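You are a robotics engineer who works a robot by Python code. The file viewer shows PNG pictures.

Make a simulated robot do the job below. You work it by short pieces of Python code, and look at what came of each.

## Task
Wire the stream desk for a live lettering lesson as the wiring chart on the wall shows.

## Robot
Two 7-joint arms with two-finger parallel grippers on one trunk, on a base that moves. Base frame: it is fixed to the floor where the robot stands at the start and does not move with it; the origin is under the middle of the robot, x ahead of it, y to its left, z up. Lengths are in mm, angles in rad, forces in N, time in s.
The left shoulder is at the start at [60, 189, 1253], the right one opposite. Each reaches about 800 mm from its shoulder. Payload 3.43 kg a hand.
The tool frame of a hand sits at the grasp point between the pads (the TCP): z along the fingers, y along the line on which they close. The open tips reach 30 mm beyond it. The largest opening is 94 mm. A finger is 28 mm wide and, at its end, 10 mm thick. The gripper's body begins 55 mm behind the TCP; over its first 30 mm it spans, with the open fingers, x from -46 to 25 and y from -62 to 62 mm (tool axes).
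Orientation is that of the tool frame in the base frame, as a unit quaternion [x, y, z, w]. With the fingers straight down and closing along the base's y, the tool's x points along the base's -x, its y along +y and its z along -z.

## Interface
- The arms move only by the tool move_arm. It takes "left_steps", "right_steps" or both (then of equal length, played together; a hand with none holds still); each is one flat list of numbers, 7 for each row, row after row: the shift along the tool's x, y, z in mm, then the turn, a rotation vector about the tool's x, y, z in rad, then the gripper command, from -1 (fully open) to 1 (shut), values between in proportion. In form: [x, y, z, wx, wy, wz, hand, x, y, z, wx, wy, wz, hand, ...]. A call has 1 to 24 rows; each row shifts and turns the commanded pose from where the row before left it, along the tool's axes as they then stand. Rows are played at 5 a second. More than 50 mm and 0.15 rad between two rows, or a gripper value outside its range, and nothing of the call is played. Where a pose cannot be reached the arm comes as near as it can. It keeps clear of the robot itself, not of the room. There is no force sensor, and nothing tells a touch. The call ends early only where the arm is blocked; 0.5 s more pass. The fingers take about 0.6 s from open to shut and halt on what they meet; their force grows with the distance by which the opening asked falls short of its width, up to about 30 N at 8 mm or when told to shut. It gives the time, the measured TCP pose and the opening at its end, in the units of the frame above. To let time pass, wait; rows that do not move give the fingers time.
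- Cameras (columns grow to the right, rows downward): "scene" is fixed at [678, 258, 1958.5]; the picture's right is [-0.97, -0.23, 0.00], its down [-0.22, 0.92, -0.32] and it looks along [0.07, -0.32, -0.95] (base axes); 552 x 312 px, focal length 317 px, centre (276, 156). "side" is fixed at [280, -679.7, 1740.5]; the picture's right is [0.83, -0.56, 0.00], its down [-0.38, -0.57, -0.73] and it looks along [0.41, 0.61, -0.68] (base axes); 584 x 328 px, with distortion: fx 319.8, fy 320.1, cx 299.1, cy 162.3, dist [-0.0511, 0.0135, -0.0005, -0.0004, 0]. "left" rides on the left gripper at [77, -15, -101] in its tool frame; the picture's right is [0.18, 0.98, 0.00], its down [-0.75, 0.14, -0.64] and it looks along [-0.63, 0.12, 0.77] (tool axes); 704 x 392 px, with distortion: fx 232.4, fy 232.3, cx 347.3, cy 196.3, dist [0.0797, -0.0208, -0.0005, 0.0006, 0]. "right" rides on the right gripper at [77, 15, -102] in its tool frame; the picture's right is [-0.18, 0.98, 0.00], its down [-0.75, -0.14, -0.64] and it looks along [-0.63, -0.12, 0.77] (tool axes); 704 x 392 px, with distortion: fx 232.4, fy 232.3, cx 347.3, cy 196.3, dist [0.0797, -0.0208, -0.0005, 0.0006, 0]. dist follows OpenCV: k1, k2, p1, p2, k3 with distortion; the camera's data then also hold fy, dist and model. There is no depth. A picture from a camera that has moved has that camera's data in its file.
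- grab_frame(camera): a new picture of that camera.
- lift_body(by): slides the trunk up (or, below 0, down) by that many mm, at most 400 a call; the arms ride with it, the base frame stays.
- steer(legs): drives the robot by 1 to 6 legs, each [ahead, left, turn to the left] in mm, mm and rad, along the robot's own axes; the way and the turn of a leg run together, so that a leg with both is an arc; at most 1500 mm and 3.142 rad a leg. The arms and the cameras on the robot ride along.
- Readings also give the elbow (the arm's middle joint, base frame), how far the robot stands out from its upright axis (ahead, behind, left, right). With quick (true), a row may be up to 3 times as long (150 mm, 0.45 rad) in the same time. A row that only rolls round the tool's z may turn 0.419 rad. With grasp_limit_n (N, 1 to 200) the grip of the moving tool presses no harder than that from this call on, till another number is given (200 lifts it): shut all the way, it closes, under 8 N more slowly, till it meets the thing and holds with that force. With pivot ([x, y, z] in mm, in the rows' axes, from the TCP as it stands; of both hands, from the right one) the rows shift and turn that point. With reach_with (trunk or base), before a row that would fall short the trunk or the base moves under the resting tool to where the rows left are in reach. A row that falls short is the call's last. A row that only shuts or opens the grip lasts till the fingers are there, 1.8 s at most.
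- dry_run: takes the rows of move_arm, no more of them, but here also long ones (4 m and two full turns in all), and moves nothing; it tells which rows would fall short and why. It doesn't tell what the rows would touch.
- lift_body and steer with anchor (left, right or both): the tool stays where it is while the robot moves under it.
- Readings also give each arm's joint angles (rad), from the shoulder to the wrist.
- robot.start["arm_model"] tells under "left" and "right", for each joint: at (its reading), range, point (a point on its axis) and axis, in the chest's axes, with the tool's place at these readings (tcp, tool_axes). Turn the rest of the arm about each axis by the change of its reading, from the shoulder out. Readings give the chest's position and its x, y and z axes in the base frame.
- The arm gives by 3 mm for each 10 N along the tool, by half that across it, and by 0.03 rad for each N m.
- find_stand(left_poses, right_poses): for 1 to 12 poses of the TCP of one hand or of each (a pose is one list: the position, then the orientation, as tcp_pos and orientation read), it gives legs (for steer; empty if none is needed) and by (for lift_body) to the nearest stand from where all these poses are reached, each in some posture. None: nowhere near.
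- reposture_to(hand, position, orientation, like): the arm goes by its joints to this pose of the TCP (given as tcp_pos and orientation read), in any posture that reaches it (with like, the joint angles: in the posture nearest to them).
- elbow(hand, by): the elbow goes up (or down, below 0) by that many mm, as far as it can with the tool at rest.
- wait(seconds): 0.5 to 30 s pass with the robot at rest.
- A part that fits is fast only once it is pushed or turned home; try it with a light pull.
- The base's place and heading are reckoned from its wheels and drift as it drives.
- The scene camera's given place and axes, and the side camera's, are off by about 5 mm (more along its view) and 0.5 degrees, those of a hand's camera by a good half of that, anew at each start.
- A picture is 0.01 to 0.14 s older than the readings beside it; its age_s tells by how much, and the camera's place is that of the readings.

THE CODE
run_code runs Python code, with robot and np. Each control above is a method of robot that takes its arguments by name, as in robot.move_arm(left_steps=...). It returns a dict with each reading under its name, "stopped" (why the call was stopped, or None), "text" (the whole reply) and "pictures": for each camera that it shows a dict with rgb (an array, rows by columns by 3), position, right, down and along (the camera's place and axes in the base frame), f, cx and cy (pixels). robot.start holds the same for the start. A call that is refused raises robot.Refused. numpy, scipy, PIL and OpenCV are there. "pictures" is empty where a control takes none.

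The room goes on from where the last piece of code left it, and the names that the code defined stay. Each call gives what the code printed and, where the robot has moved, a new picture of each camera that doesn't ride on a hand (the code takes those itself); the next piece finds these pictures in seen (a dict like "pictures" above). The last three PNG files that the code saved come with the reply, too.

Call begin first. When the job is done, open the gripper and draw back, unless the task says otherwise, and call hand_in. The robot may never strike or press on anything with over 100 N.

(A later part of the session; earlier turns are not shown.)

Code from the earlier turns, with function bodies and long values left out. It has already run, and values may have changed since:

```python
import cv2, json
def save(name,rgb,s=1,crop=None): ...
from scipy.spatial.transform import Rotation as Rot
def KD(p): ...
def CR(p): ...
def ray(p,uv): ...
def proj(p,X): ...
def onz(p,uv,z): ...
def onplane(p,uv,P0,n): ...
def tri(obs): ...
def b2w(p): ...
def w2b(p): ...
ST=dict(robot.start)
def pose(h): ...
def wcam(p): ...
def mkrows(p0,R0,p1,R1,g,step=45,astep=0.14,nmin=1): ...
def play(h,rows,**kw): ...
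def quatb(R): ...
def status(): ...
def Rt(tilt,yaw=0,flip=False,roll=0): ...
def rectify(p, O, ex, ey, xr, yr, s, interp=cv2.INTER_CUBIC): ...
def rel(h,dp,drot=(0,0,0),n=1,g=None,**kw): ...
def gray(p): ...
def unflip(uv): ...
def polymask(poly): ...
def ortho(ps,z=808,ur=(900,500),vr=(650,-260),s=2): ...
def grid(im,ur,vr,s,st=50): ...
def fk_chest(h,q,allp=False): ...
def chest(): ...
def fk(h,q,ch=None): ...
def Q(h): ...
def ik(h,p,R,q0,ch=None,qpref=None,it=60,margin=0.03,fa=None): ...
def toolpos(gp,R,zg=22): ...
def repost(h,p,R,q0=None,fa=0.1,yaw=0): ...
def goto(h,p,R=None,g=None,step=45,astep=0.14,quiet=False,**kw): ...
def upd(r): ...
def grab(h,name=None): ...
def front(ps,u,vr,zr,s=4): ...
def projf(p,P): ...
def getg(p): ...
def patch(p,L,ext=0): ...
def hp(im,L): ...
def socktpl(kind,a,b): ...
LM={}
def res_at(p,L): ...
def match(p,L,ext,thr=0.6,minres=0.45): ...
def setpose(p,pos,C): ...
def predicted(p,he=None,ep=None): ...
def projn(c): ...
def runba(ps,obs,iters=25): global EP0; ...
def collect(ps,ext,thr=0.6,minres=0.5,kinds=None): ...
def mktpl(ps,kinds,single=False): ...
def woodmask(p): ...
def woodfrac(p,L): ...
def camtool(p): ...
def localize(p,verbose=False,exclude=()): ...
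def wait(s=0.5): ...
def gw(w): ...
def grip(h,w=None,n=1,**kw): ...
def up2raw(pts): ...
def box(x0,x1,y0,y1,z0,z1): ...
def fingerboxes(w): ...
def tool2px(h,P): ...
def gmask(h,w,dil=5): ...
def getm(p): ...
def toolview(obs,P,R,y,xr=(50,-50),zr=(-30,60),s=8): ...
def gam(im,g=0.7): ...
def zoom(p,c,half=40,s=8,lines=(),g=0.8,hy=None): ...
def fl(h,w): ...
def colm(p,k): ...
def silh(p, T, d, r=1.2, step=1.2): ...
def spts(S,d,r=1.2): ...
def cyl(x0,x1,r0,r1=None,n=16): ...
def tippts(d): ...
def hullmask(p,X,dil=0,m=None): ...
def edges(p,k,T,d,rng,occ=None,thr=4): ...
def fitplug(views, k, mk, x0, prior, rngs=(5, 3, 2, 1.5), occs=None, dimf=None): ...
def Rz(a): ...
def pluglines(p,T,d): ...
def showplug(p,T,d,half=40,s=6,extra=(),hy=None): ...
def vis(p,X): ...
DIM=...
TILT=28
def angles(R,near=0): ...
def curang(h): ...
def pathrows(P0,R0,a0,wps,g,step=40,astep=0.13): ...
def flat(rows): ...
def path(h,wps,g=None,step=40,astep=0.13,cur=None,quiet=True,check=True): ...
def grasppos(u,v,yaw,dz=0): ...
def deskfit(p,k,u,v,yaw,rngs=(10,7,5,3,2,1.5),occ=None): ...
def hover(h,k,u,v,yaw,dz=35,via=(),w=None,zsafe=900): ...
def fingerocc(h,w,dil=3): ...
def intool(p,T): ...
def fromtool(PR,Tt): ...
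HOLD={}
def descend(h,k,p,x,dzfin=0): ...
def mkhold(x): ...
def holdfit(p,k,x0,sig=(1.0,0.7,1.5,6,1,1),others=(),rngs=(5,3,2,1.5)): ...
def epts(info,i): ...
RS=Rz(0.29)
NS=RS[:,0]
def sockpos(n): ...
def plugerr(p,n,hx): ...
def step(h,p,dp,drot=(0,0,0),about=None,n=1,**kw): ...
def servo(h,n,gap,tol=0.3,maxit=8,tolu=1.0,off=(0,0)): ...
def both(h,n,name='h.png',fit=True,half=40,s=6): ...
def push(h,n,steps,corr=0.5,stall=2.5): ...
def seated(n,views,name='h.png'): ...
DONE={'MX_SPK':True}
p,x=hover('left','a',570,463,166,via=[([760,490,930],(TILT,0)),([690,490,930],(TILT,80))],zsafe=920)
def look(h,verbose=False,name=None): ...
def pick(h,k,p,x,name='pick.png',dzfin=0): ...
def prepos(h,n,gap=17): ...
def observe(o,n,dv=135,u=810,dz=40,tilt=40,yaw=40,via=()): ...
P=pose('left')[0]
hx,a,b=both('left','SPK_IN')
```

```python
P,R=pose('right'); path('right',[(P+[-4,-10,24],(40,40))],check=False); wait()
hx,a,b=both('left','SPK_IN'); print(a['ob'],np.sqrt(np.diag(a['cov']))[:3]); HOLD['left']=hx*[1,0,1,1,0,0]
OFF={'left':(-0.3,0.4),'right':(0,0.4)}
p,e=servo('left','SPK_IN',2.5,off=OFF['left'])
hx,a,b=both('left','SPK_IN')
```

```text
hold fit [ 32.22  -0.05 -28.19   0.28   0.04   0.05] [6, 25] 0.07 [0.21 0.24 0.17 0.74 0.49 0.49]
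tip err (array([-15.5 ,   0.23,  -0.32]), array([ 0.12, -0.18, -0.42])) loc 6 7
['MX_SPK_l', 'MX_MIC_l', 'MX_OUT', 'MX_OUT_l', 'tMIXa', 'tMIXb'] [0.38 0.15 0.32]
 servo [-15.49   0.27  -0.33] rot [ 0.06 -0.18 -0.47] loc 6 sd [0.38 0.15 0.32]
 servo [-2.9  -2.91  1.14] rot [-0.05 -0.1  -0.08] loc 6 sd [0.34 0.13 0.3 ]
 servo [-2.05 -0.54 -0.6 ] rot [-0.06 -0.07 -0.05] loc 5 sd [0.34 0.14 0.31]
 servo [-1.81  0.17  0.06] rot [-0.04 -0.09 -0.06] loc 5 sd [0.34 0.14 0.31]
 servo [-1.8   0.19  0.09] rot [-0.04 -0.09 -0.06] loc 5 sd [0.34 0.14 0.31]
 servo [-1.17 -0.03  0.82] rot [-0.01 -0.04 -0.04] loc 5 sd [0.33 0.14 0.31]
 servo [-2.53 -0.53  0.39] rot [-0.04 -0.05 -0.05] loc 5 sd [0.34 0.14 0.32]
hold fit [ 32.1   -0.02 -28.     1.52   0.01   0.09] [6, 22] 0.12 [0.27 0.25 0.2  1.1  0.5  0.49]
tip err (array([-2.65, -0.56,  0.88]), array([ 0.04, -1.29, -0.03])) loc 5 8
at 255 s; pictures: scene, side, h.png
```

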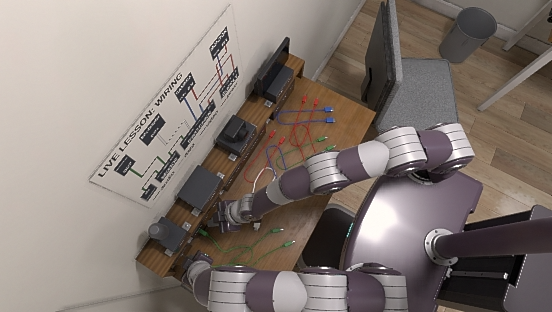

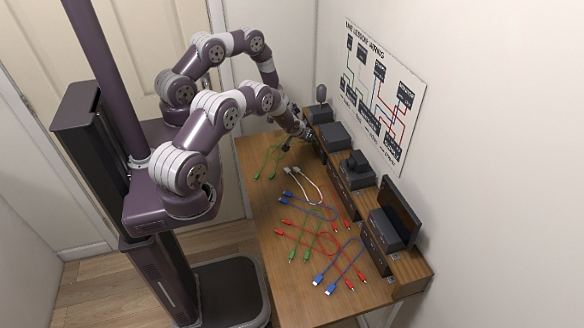

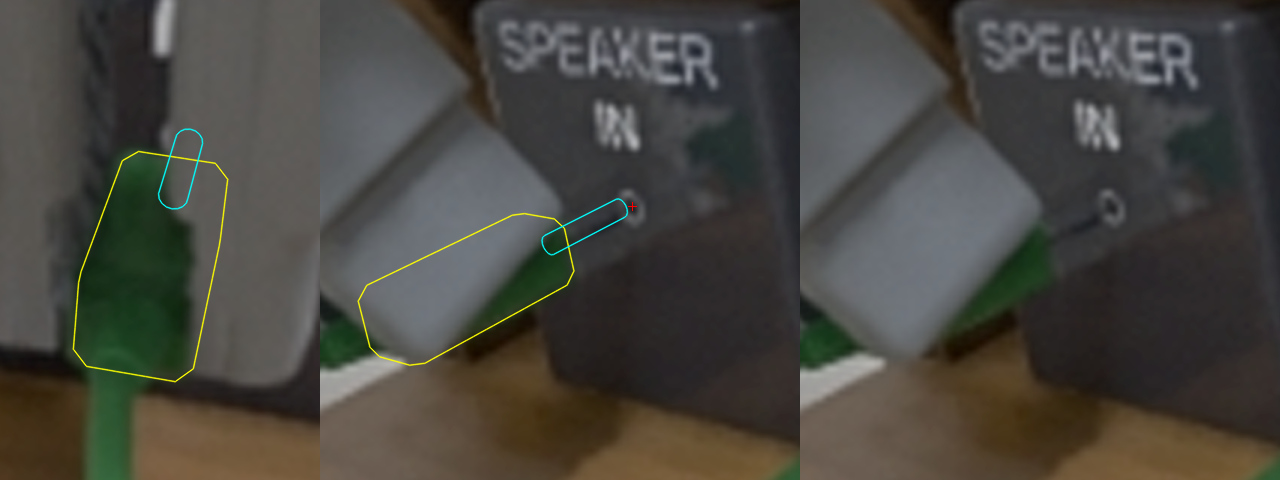

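```python
INS={}
def insert(h,n,maxlag=11.5,first=True):
    tl=DIM[LM[n]['kind']]['tl']
    p=look(h); e,er,T=plugerr(p,n,HOLD[h])
    if first: INS.update(cmd=e[0],er0=er.copy())
    still=0
    for it in range(20):
        last=e[0]; s=2.5 if e[0]<tl-1.5 else 1.5
        step(h,p,[s,0,0]); INS['cmd']+=s
        p=look(h); e,er,T=plugerr(p,n,HOLD[h]); lag=INS['cmd']-e[0]; INS['lag']=lag;INS['e']=e
        print(' push lag',round(lag,1),'tip',e,'rot',er,'loc',p['loc'],'w',ST[h+'_grip_width'])
        if e[0]<1.0 and lag>3.5: print('blocked at the mouth'); return False
        if e[0]>tl-1.5 and e[0]-last<0.25:
            still+=1
            if still>=2 or lag>9.5: return True
        if e[0]>tl+2.5: print('hand ran past: slip?'); return False
        if lag>maxlag: print('stuck'); return False
    return False
def finish(h,n,back=(-14,0,26)):
    k=LM[n]['kind'];p=look(h); e0=plugerr(p,n,HOLD[h])[0]
    step(h,p,[-INS['lag']-2,0,0],n=3); p=look(h); e,er,_=plugerr(p,n,HOLD[h]); print('pull',e,er,'moved',round(e[0]-e0[0],2))
    if e[0]<e0[0]-0.7: raise RuntimeError('came out on the pull')
    step(h,p,[3,0,0]); 
    grip(h,DIM[k]['W']+13); wait(); p=look(h); print('open',plugerr(p,n,HOLD[h])[:2])
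    P,R=pose(h); path(h,[(P+back,(curang(h)[0],0))],step=10,check=False); wait(); DONE[n]=True
    o='right' if h=='left' else 'left'
    return seated(n,[look(h),look(o)])
ok=insert('left','SPK_IN'); print(ok)
hx,a,b=both('left','SPK_IN',name='h0.png')
if ok: finish('left','SPK_IN')
```

```text
push lag 0.1 tip [-0.18  0.27  0.27] rot [-0.   -0.04 -0.04] loc 5 w 11.7
 push lag 0.3 tip [ 2.15 -0.32  0.18] rot [-0.06 -0.12 -0.03] loc 5 w 11.7
 push lag 1.4 tip [ 3.58 -0.29  0.3 ] rot [0.05 0.02 0.09] loc 5 w 11.7
 push lag 1.4 tip [ 6.05 -0.28  0.23] rot [ 0.   -0.05  0.04] loc 5 w 11.7
 push lag 2.3 tip [ 7.63 -0.33  0.19] rot [-0.    0.08  0.03] loc 6 w 11.7
 push lag 4.1 tip [ 8.32 -0.27  0.25] rot [0.06 0.35 0.17] loc 6 w 11.7
 push lag 5.8 tip [ 9.15 -0.22  0.32] rot [0.07 0.52 0.16] loc 6 w 11.7
 push lag 3.8 tip [13.67 -0.26  0.22] rot [0.07 0.5  0.06] loc 5 w 11.7
 push lag 5.4 tip [13.59 -0.22  0.23] rot [0.07 0.57 0.08] loc 5 w 11.7
 push lag 6.8 tip [13.69 -0.27  0.16] rot [0.   0.59 0.04] loc 5 w 11.7
True
hold fit [ 33.11  -0.01 -28.38   1.     0.05  -0.01] [6, 13] 0.11 [0.38 0.25 0.21 0.86 0.49 0.5 ]
tip err (array([14.58, -0.27,  0.14]), array([-0.01, -0.14,  0.09])) loc 5 5
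pull [13.76 -0.3   0.25] [ 0.06 -0.34 -0.02] moved 0.06
open (array([14.58,  0.28, -0.32]), array([-0.24, -0.15, -0.25]))
SPK_IN shoulder offset [-0.41 -0.21  0.5 ] rot [-1.78 -0.56 -1.11] [62, 52] 0.14 [0.15 0.1  0.12]
at 270 s; pictures: scene, side, h0.png, h.png
```

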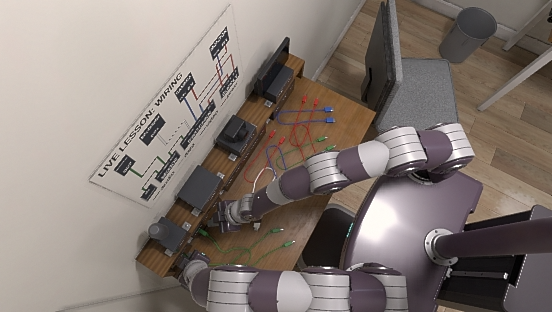

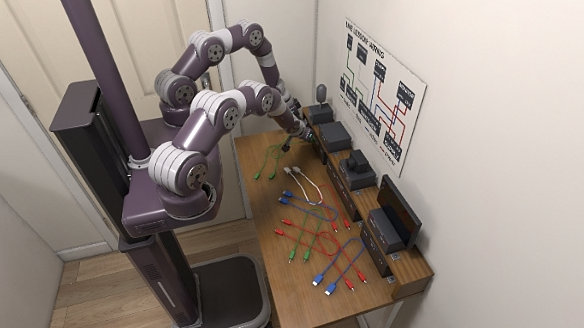

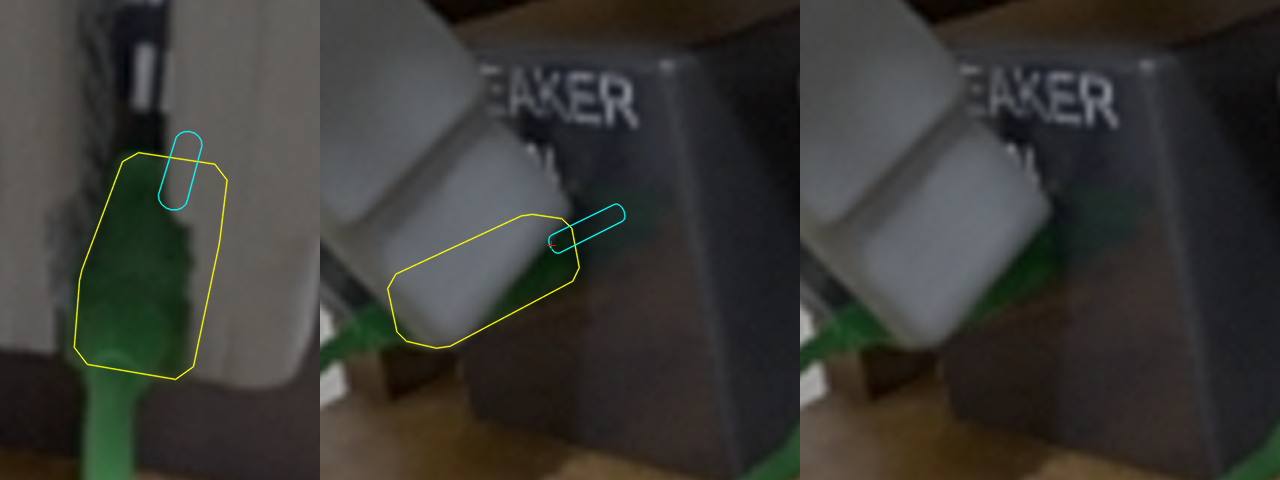

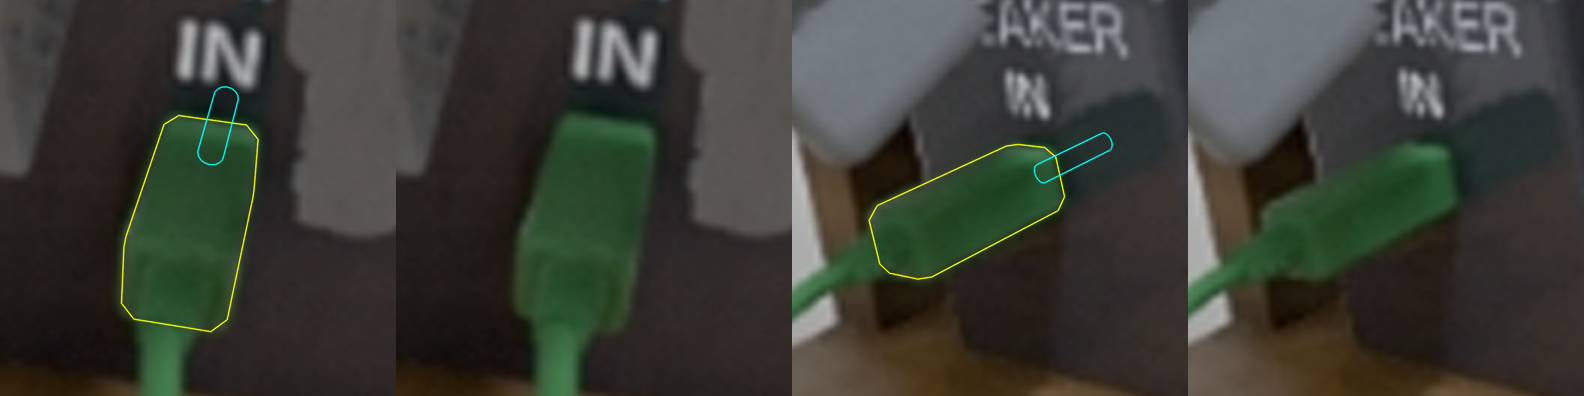

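```python
def descend(h,k,p,x,dzfin=0):
    cur=camtool(p)
    path(h,[(grasppos(*x[:3],dz=5),(TILT,x[2]))],cur=cur,step=12); wait()
    p=look(h); x,T,info=deskfit(p,k,*x[:3],rngs=(5,3,2,1.5),occ=[fingerocc(h,ST[h+'_grip_width'])])
    cur=camtool(p); e=Rz(x[2]).T@(grasppos(*x[:3])-cur[0]); print('to go (along, left, up)',e)
    if abs(e[1])>5 or abs(e[0])>10: raise RuntimeError('far off')
    for it in range(2):
        path(h,[(grasppos(*x[:3],dz=-2.8 if it==0 else -1.0),(TILT,x[2]))],cur=cur,check=False,step=3); wait()
        p=look(h); dz=833.3-camtool(p)[0][2]; print('reading vs touch',round(-dz,1))
        if abs(dz)<2.2: p['position']=p['position']+[0,0,dz]
        x,T,info=deskfit(p,k,*x[:3],rngs=(4,3,2,1.5),occ=[fingerocc(h,ST[h+'_grip_width'])])
        cur=camtool(p); e=Rz(x[2]).T@(grasppos(*x[:3])-cur[0]); print('left over',e,'yaw',round(x[2]-angles(cur[1],x[2])[1],1))
        if -1.6<e[0]<1.6 and abs(e[1])<1.5: break
    return p,x,T
def orth1(ps,z=807,ur=(870,500),vr=(650,-260),s=2):
    best=None
    for p in ps:
        im=rectify(p,[0,0,z],[0,1,0],[1,0,0],vr,ur,s)
        q=dict(p); q['rgb']=(1-getm(p)).astype(np.float32)
        m=rectify(q,[0,0,z],[0,1,0],[1,0,0],vr,ur,s,cv2.INTER_LINEAR)>0.99
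        V,U=np.meshgrid(np.arange(vr[0],vr[1],-1/s),np.arange(ur[0],ur[1],-1/s))
        sc=m/(1+((U-p['position'][0])**2+(V-p['position'][1])**2))
        if best is None: best=sc;out=im.copy();out[~m]=0
        else:
            k=sc>best; out[k]=im[k]; best=np.maximum(best,sc)
    return grid(out,ur,vr,s)
P=pose('right')[0]
path('right',[(P+[-30,-40,40],(40,40)),([740,80,960],(40,10))],quiet=False)
path('left',[([760,560,950],(TILT,0)),([640,500,960],(TILT,-90))],g=1.,quiet=False); wait()
a=look('left'); save('o.png',orth1([a],vr=(650,100),s=3)); save('l.png',a['rgb'][::-1,::-1],2)
```

```text
right [739.09  81.7  959.4 ] [40.06 10.    0.02] w 0.0 q [-0.19  0.17  1.28  1.55  0.03 -0.56 -0.  ] t 272.2
left [638.23 500.66 961.4 ] [ 28.06 -89.76   0.36] w 0.1 q [ 0.63  0.79  0.25  1.9  -2.44 -0.63  0.27] t 275.7
at 276 s; pictures: scene, side, o.png, l.png
```

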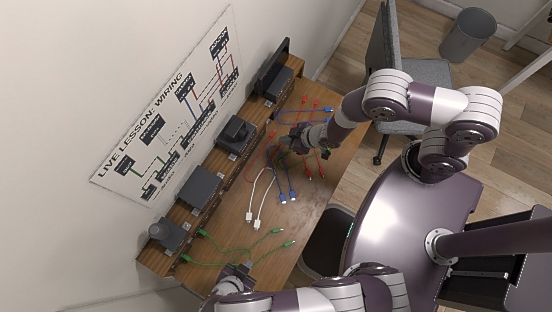

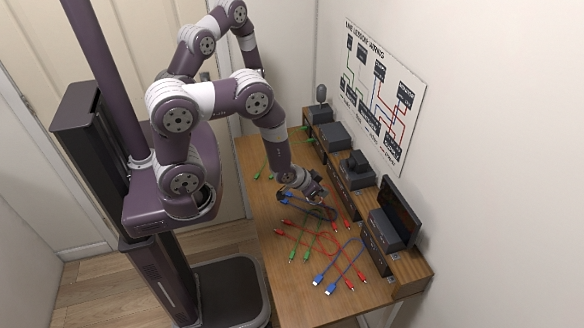

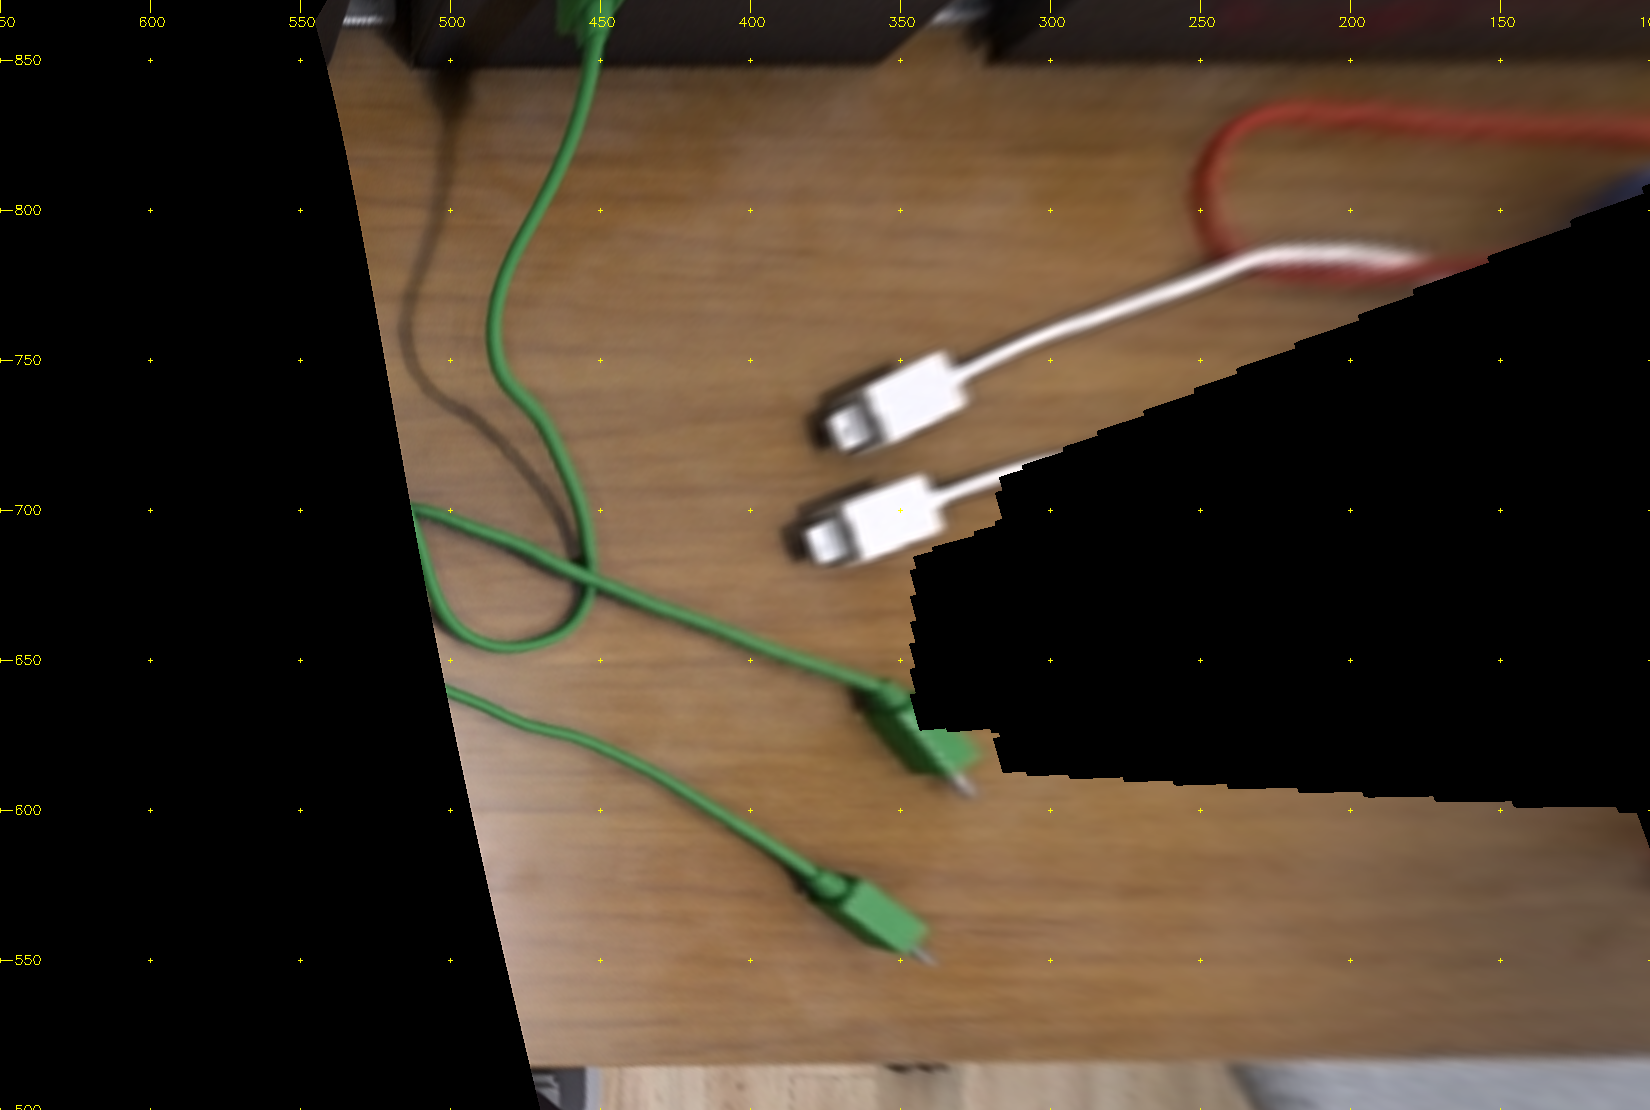

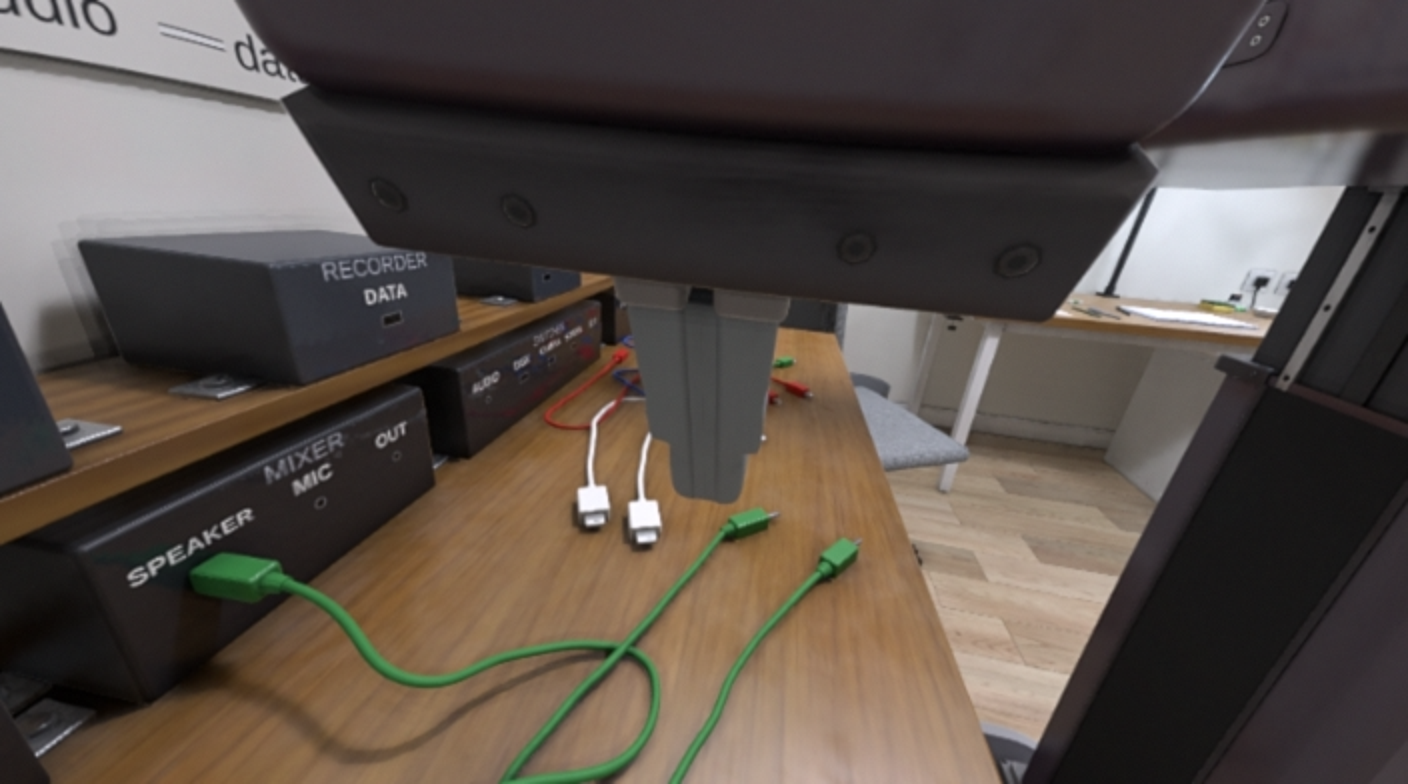

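```python
p,x=hover('left','a',614,336,-140)
```

```text
left [634.42 353.34 868.7 ] [  27.81 -140.16   -0.17] w 30.1 q [ 0.07  1.05  0.3   1.71 -2.61 -0.56  0.1 ] t 278.3
desk fit [ 614.35  335.82 -139.97  808.62] [71] 0.09 [0.18 0.17 0.3  0.15]
at 279 s; pictures: scene, side, h.png
```

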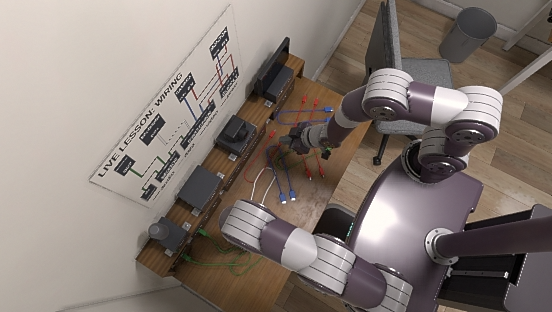

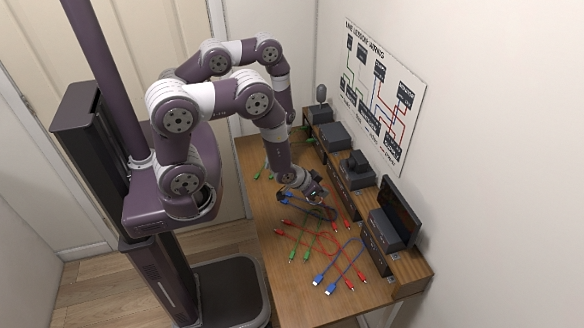

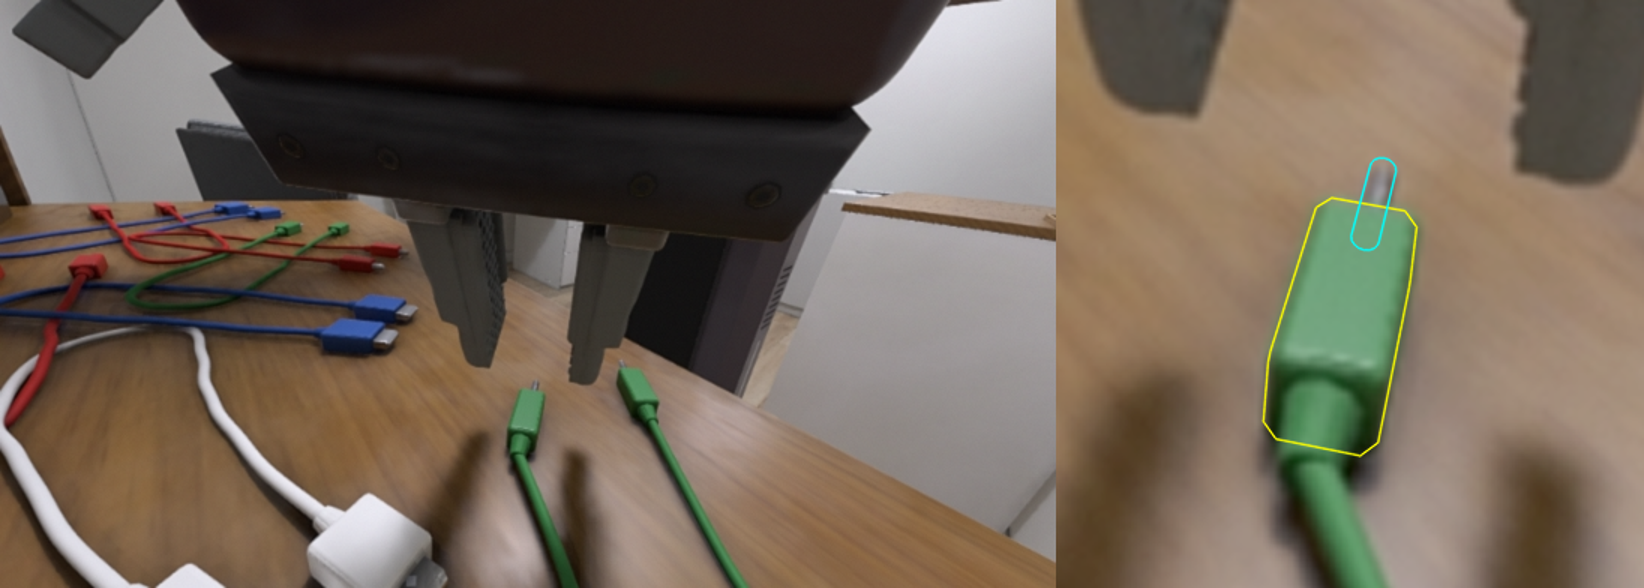

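```python
def observe(o,n,dv=140,u=808,dz=58,tilt=40,yaw=40,via=()):
    S=sockpos(n); s=1 if o=='right' else -1
    G=np.array([u,S[1]-s*dv,S[2]+dz])
    path(o,list(via)+[(G+[-35,-s*30,30],(tilt,s*yaw)),(G,(tilt,s*yaw))],g=1.,quiet=False); wait()
def measure(h,n):
    hx,a,b=both(h,n); print(a.get('ob'),np.sqrt(np.diag(a['cov']))[:3],np.sqrt(np.diag(b['cov']))[:3])
    save('r.png',np.hstack([a['rgb'][::-1,::-1],b['rgb'][::-1,::-1]]),1.2)
    HOLD[h]=hx*[1,0,1,1,0,0]; return a,b
pick('left','a',p,x)
P=pose('left')[0]
path('left',[(P+[0,0,35],(TILT,-140)),([690,400,900],(TILT,-70)),([750,431,885],(TILT,-10)),(prepos('left','MX_MIC'),(TILT,0))],step=20,astep=0.1,quiet=False)
observe('right','MX_MIC')
a,b=measure('left','MX_MIC')
```

```text
desk fit [ 617.94  337.61 -138.65  808.56] [64] 0.26 [0.26 0.24 0.32 0.15]
to go (along, left, up) [-1.97 -0.44 -1.53]
reading vs touch -1.0
desk fit [ 614.53  336.64 -139.28  808.58] [58] 0.24 [0.26 0.26 0.39 0.15]
left over [2.11 0.56 1.  ] yaw -0.7
reading vs touch -0.9
desk fit [ 615.65  336.81 -139.23  808.6 ] [58] 0.19 [0.26 0.25 0.36 0.15]
left over [2.01 0.45 1.  ] yaw -0.3
closed 12.1 hold [ 31.     0.   -24.71  -0.02   0.     0.  ]
left [788.12 432.25 869.6 ] [27.86  0.33 -0.11] w 12.1 q [ 0.13  0.81  0.75  1.45 -0.18 -0.36  0.05] t 290.5
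right [809.15 289.22 902.8 ] [39.72 40.13  0.01] w 0.0 q [-0.5   0.79  0.91  1.03 -0.43 -0.29  0.26] t 292.5
hold fit [ 31.9   -0.07 -25.25  -0.05   0.02   0.13] [7, 18] 0.16 [0.24 0.24 0.19 0.89 0.5  0.49]
tip err (array([-16.41,   0.79,   0.87]), array([-0.04, -0.14, -0.12])) loc 8 12
['SPK_IN_l', 'MX_OUT', 'SW_AUD', 'SW_AUD_l', 'SW_DISK', 'SW_DISK_l', 'tSPKa', 'tSPKb'] [0.09 0.08 0.26] [0.11 0.07 0.16]
at 293 s; pictures: scene, side, pick.png, h.png, r.png
```

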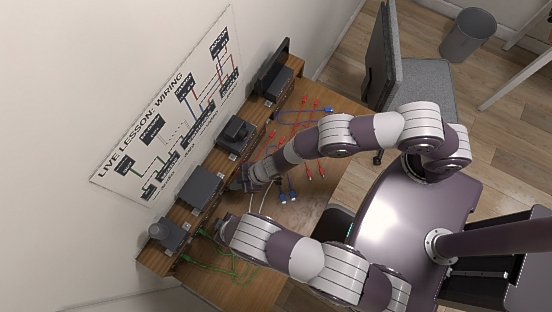

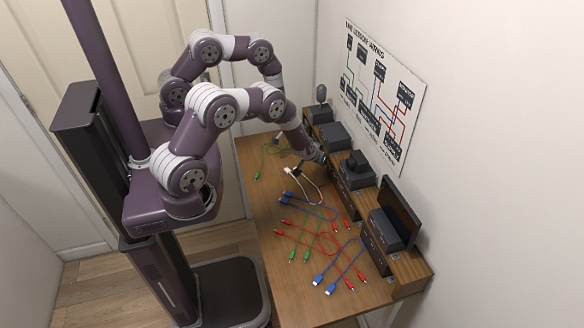

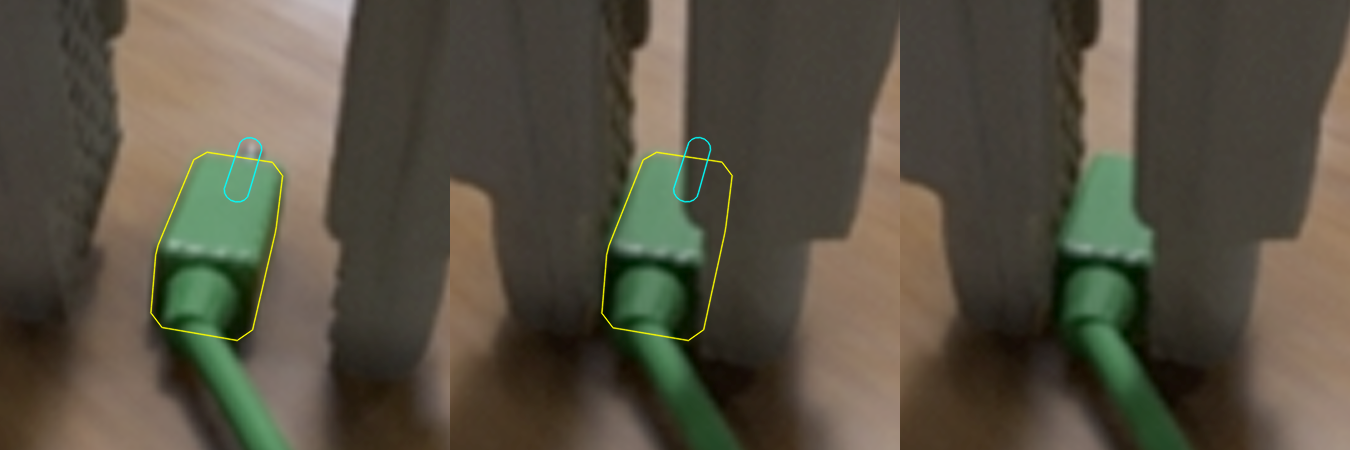

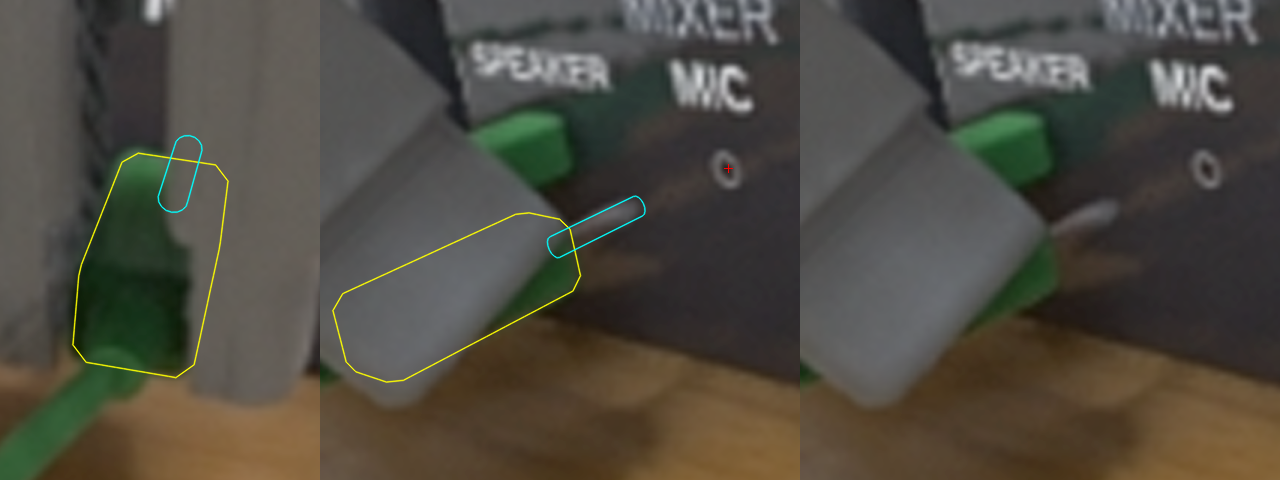

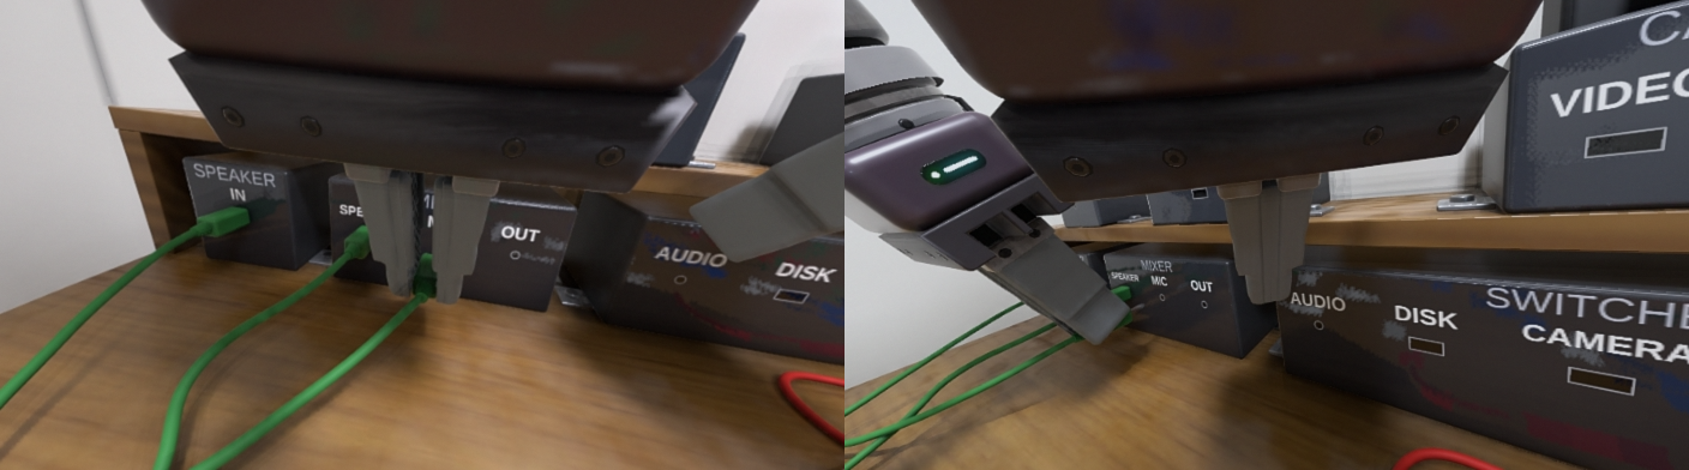

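```python
OFF['left']=(-0.3,0.3)
def plugin(h,n,gap=2.5):
    servo(h,n,gap,off=OFF[h],maxit=10); ok=insert(h,n); print('home',ok)
    if ok: finish(h,n)
    else: both(h,n)
    return ok
plugin('left','MX_MIC')
```

```text
servo [-16.41   0.85   0.87] rot [-0.17 -0.14 -0.14] loc 8 sd [0.09 0.08 0.26]
 servo [-0.75 -1.51 -0.8 ] rot [-0.17 -0.09 -0.14] loc 7 sd [0.1  0.11 0.25]
 servo [-3.09  0.88  0.03] rot [-0.17 -0.06 -0.13] loc 7 sd [0.1  0.11 0.26]
 servo [-3.45 -0.24  0.83] rot [-0.18 -0.04 -0.13] loc 7 sd [0.1  0.11 0.26]
 servo [-2.93 -0.88  0.65] rot [-0.17 -0.08 -0.15] loc 7 sd [0.1  0.11 0.26]
 servo [-2.83 -0.63  0.46] rot [-0.17 -0.08 -0.14] loc 7 sd [0.1  0.11 0.26]
 servo [-2.78 -0.39  0.22] rot [-0.18 -0.09 -0.14] loc 7 sd [0.1  0.11 0.26]
 push lag 0.3 tip [-0.58 -0.07  0.04] rot [-0.16 -0.07 -0.12] loc 7 w 11.6
 push lag 0.4 tip [ 1.79  0.17 -0.15] rot [-0.19 -0.06 -0.19] loc 7 w 11.6
 push lag 0.6 tip [ 4.08 -0.25 -0.01] rot [-0.16  0.05 -0.15] loc 7 w 11.6
 push lag 0.5 tip [ 6.69 -0.28 -0.  ] rot [-0.16 -0.01 -0.14] loc 7 w 11.6
 push lag 2.3 tip [ 7.42 -0.29 -0.02] rot [-0.14  0.15 -0.04] loc 7 w 11.6
 push lag 4.2 tip [ 8.   -0.29 -0.02] rot [-0.16  0.27 -0.09] loc 7 w 11.6
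 push lag 5.7 tip [ 9.06 -0.33 -0.06] rot [-0.15  0.49 -0.01] loc 7 w 11.6
 push lag 4.1 tip [13.13 -0.33 -0.1 ] rot [-0.19  0.28 -0.19] loc 7 w 11.6
 push lag 5.0 tip [13.68 -0.34 -0.09] rot [-0.19  0.26 -0.19] loc 7 w 11.6
 push lag 6.3 tip [13.92 -0.34 -0.08] rot [-0.18  0.48 -0.11] loc 7 w 11.6
 push lag 7.8 tip [13.88 -0.33 -0.09] rot [-0.15  0.66 -0.05] loc 7 w 11.6
home True
pull [13.91 -0.36  0.06] [-0.18 -0.34 -0.15] moved 0.03
open (array([15.59, -0.52, -0.27]), array([-0.22,  0.03, -0.12]))
MX_MIC shoulder offset [-0.25 -0.27  0.29] rot [-0.85 -1.23 -1.6 ] [62, 56] 0.22 [0.18 0.1  0.13]
at 315 s; pictures: scene, side, h.png
```

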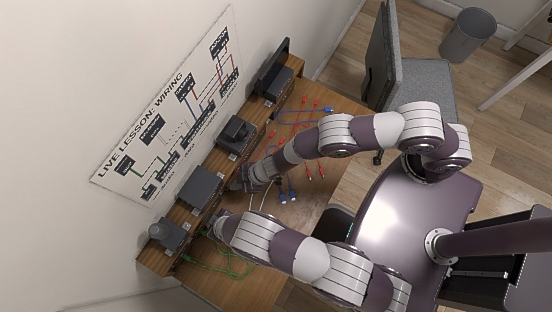

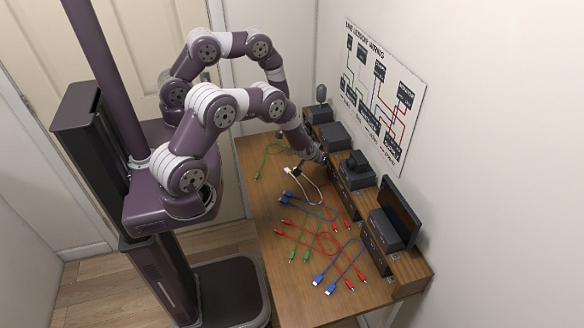

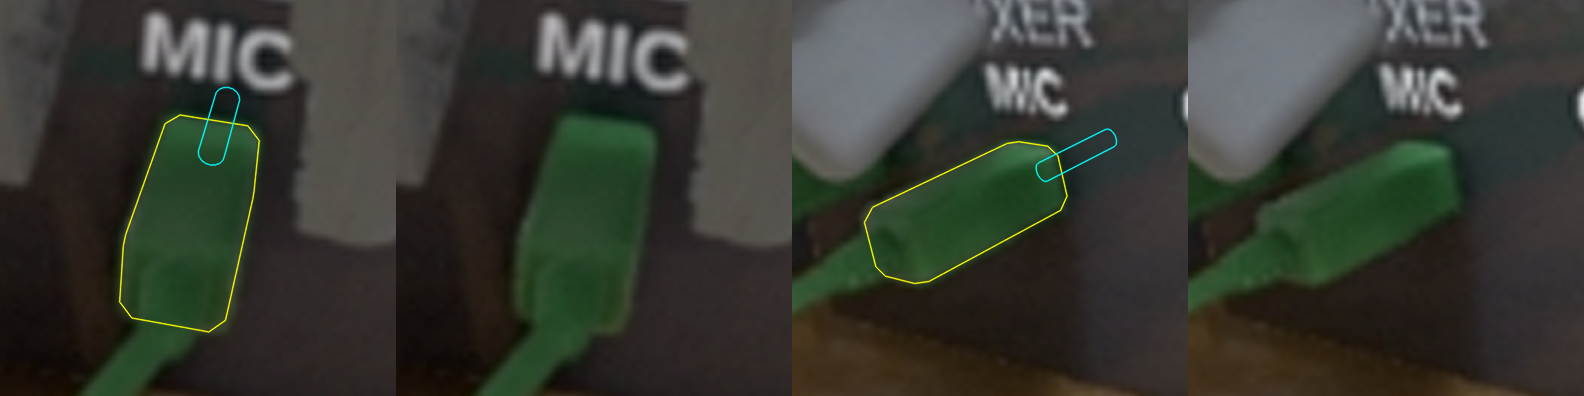

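```python
def park(o,v=None):
    s=1 if o=='right' else -1; P=pose(o)[0]; a=curang(o); v=(60 if o=='right' else 420) if v is None else v
    path(o,[(P+[-35,-s*30,45],a),([730,v,980],(40,s*10))],quiet=True)
park('right')
p,x=hover('left','a',557,347,-128,via=[([760,440,940],(TILT,0)),([660,400,940],(TILT,-70))],zsafe=920)
```

```text
left [574.31 371.92 868.9 ] [  28.35 -128.17    0.23] w 30.8 q [ 0.22  0.95  0.49  1.83 -2.26 -0.4  -0.23] t 323.0
desk fit [ 558.07  351.81 -121.15  808.71] [74] 0.2 [0.15 0.2  0.3  0.15]
at 323 s; pictures: scene, side, h.png
```

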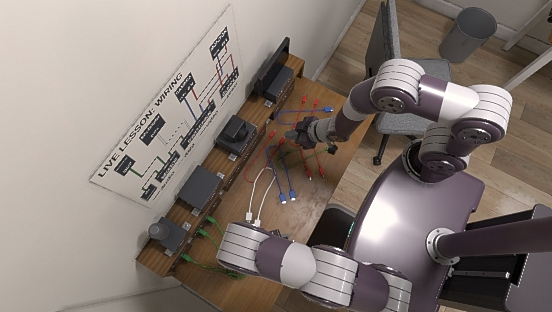

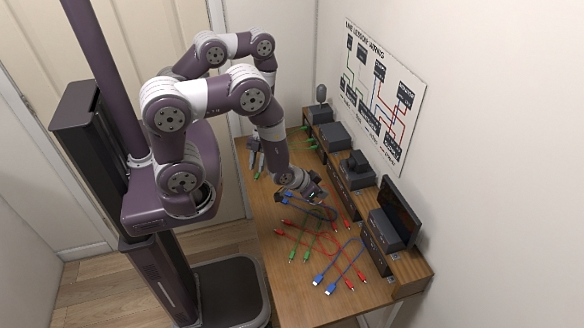

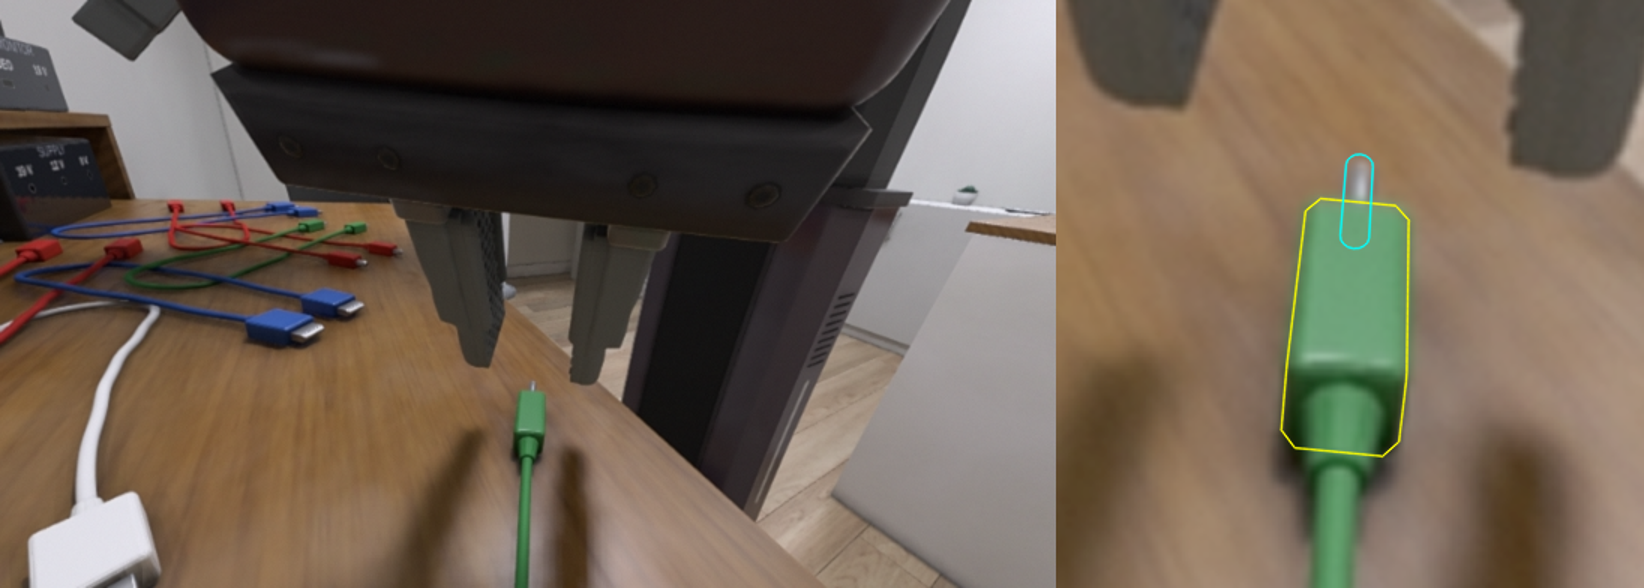

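```python
def servo(h,n,gap,tol=0.3,maxit=8,tolu=1.0,off=(0,0)):
    for it in range(maxit+1):
        p=look(h); e,er,T=plugerr(p,n,HOLD[h]); d=np.array([-gap,off[0],off[1]])-e
        if p['loc']<2: raise RuntimeError('not localized')
        fin=it==maxit or (np.hypot(d[1],d[2])<tol and abs(d[0])<tolu and np.abs(er).max()<0.6)
        if fin: print(' servo',it,e,'rot',er,'loc',p['loc'],'sd',np.sqrt(np.diag(p['cov']))[:3]); return p,e
        if abs(d[0])<tolu*0.7: d[0]=0
        if d[0]>6: d[0]-=2
        big=np.abs(er).max()>0.4
        step(h,p,d,-er if big else (0,0,0),about=T[0]+T[1][:,0]*DIM[LM[n]['kind']]['tl'],n=max(1,int(np.linalg.norm(d)/6)))
pick('left','a',p,x)
P=pose('left')[0]
path('left',[(P+[0,0,35],(TILT,-121)),([650,450,920],(TILT,-70)),([730,530,950],(TILT,-10)),(prepos('left','MIC_OUT'),(TILT,0))],step=20,astep=0.1,quiet=False)
observe('right','MIC_OUT',dz=50,u=805)
a,b=measure('left','MIC_OUT')
```

```text
desk fit [ 560.41  353.12 -120.41  808.57] [68] 0.21 [0.16 0.27 0.3  0.15]
to go (along, left, up) [-1.48  0.95 -6.25]
reading vs touch -0.8
desk fit [ 559.54  352.48 -120.31  808.56] [66] 0.2 [0.18 0.3  0.31 0.15]
left over [-0.42 -0.97  1.  ] yaw 0.1
closed 12.3 hold [ 28.73   0.   -24.56   0.35   0.     0.  ]
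left [793.97 534.47 950.  ] [28.01 -0.07 -0.35] w 12.3 q [ 0.4   0.76  0.47  1.64 -0.82 -0.27  0.44] t 333.7
right [806.29 397.97 980.7 ] [39.79 40.33  0.18] w 0.0 q [-0.7   0.79  0.74  0.95  0.09 -0.04 -0.08] t 336.2
hold fit [ 29.44  -0.04 -24.18   1.53  -0.01   0.08] [6, 9] 0.09 [0.31 0.25 0.19 0.93 0.5  0.49]
tip err (array([-14.01,  -2.15,  -2.81]), array([-0.4 , -1.64, -0.52])) loc 10 13
['SPK_IN_l', 'MX_SPK_l', 'MX_MIC_l', 'MX_OUT', 'MX_OUT_l', 'SW_AUD', 'REC', 'tSPKa', 'tMIXa', 'tMIXb'] [0.09 0.09 0.14] [0.17 0.09 0.08]
at 337 s; pictures: scene, side, pick.png, h.png, r.png
```

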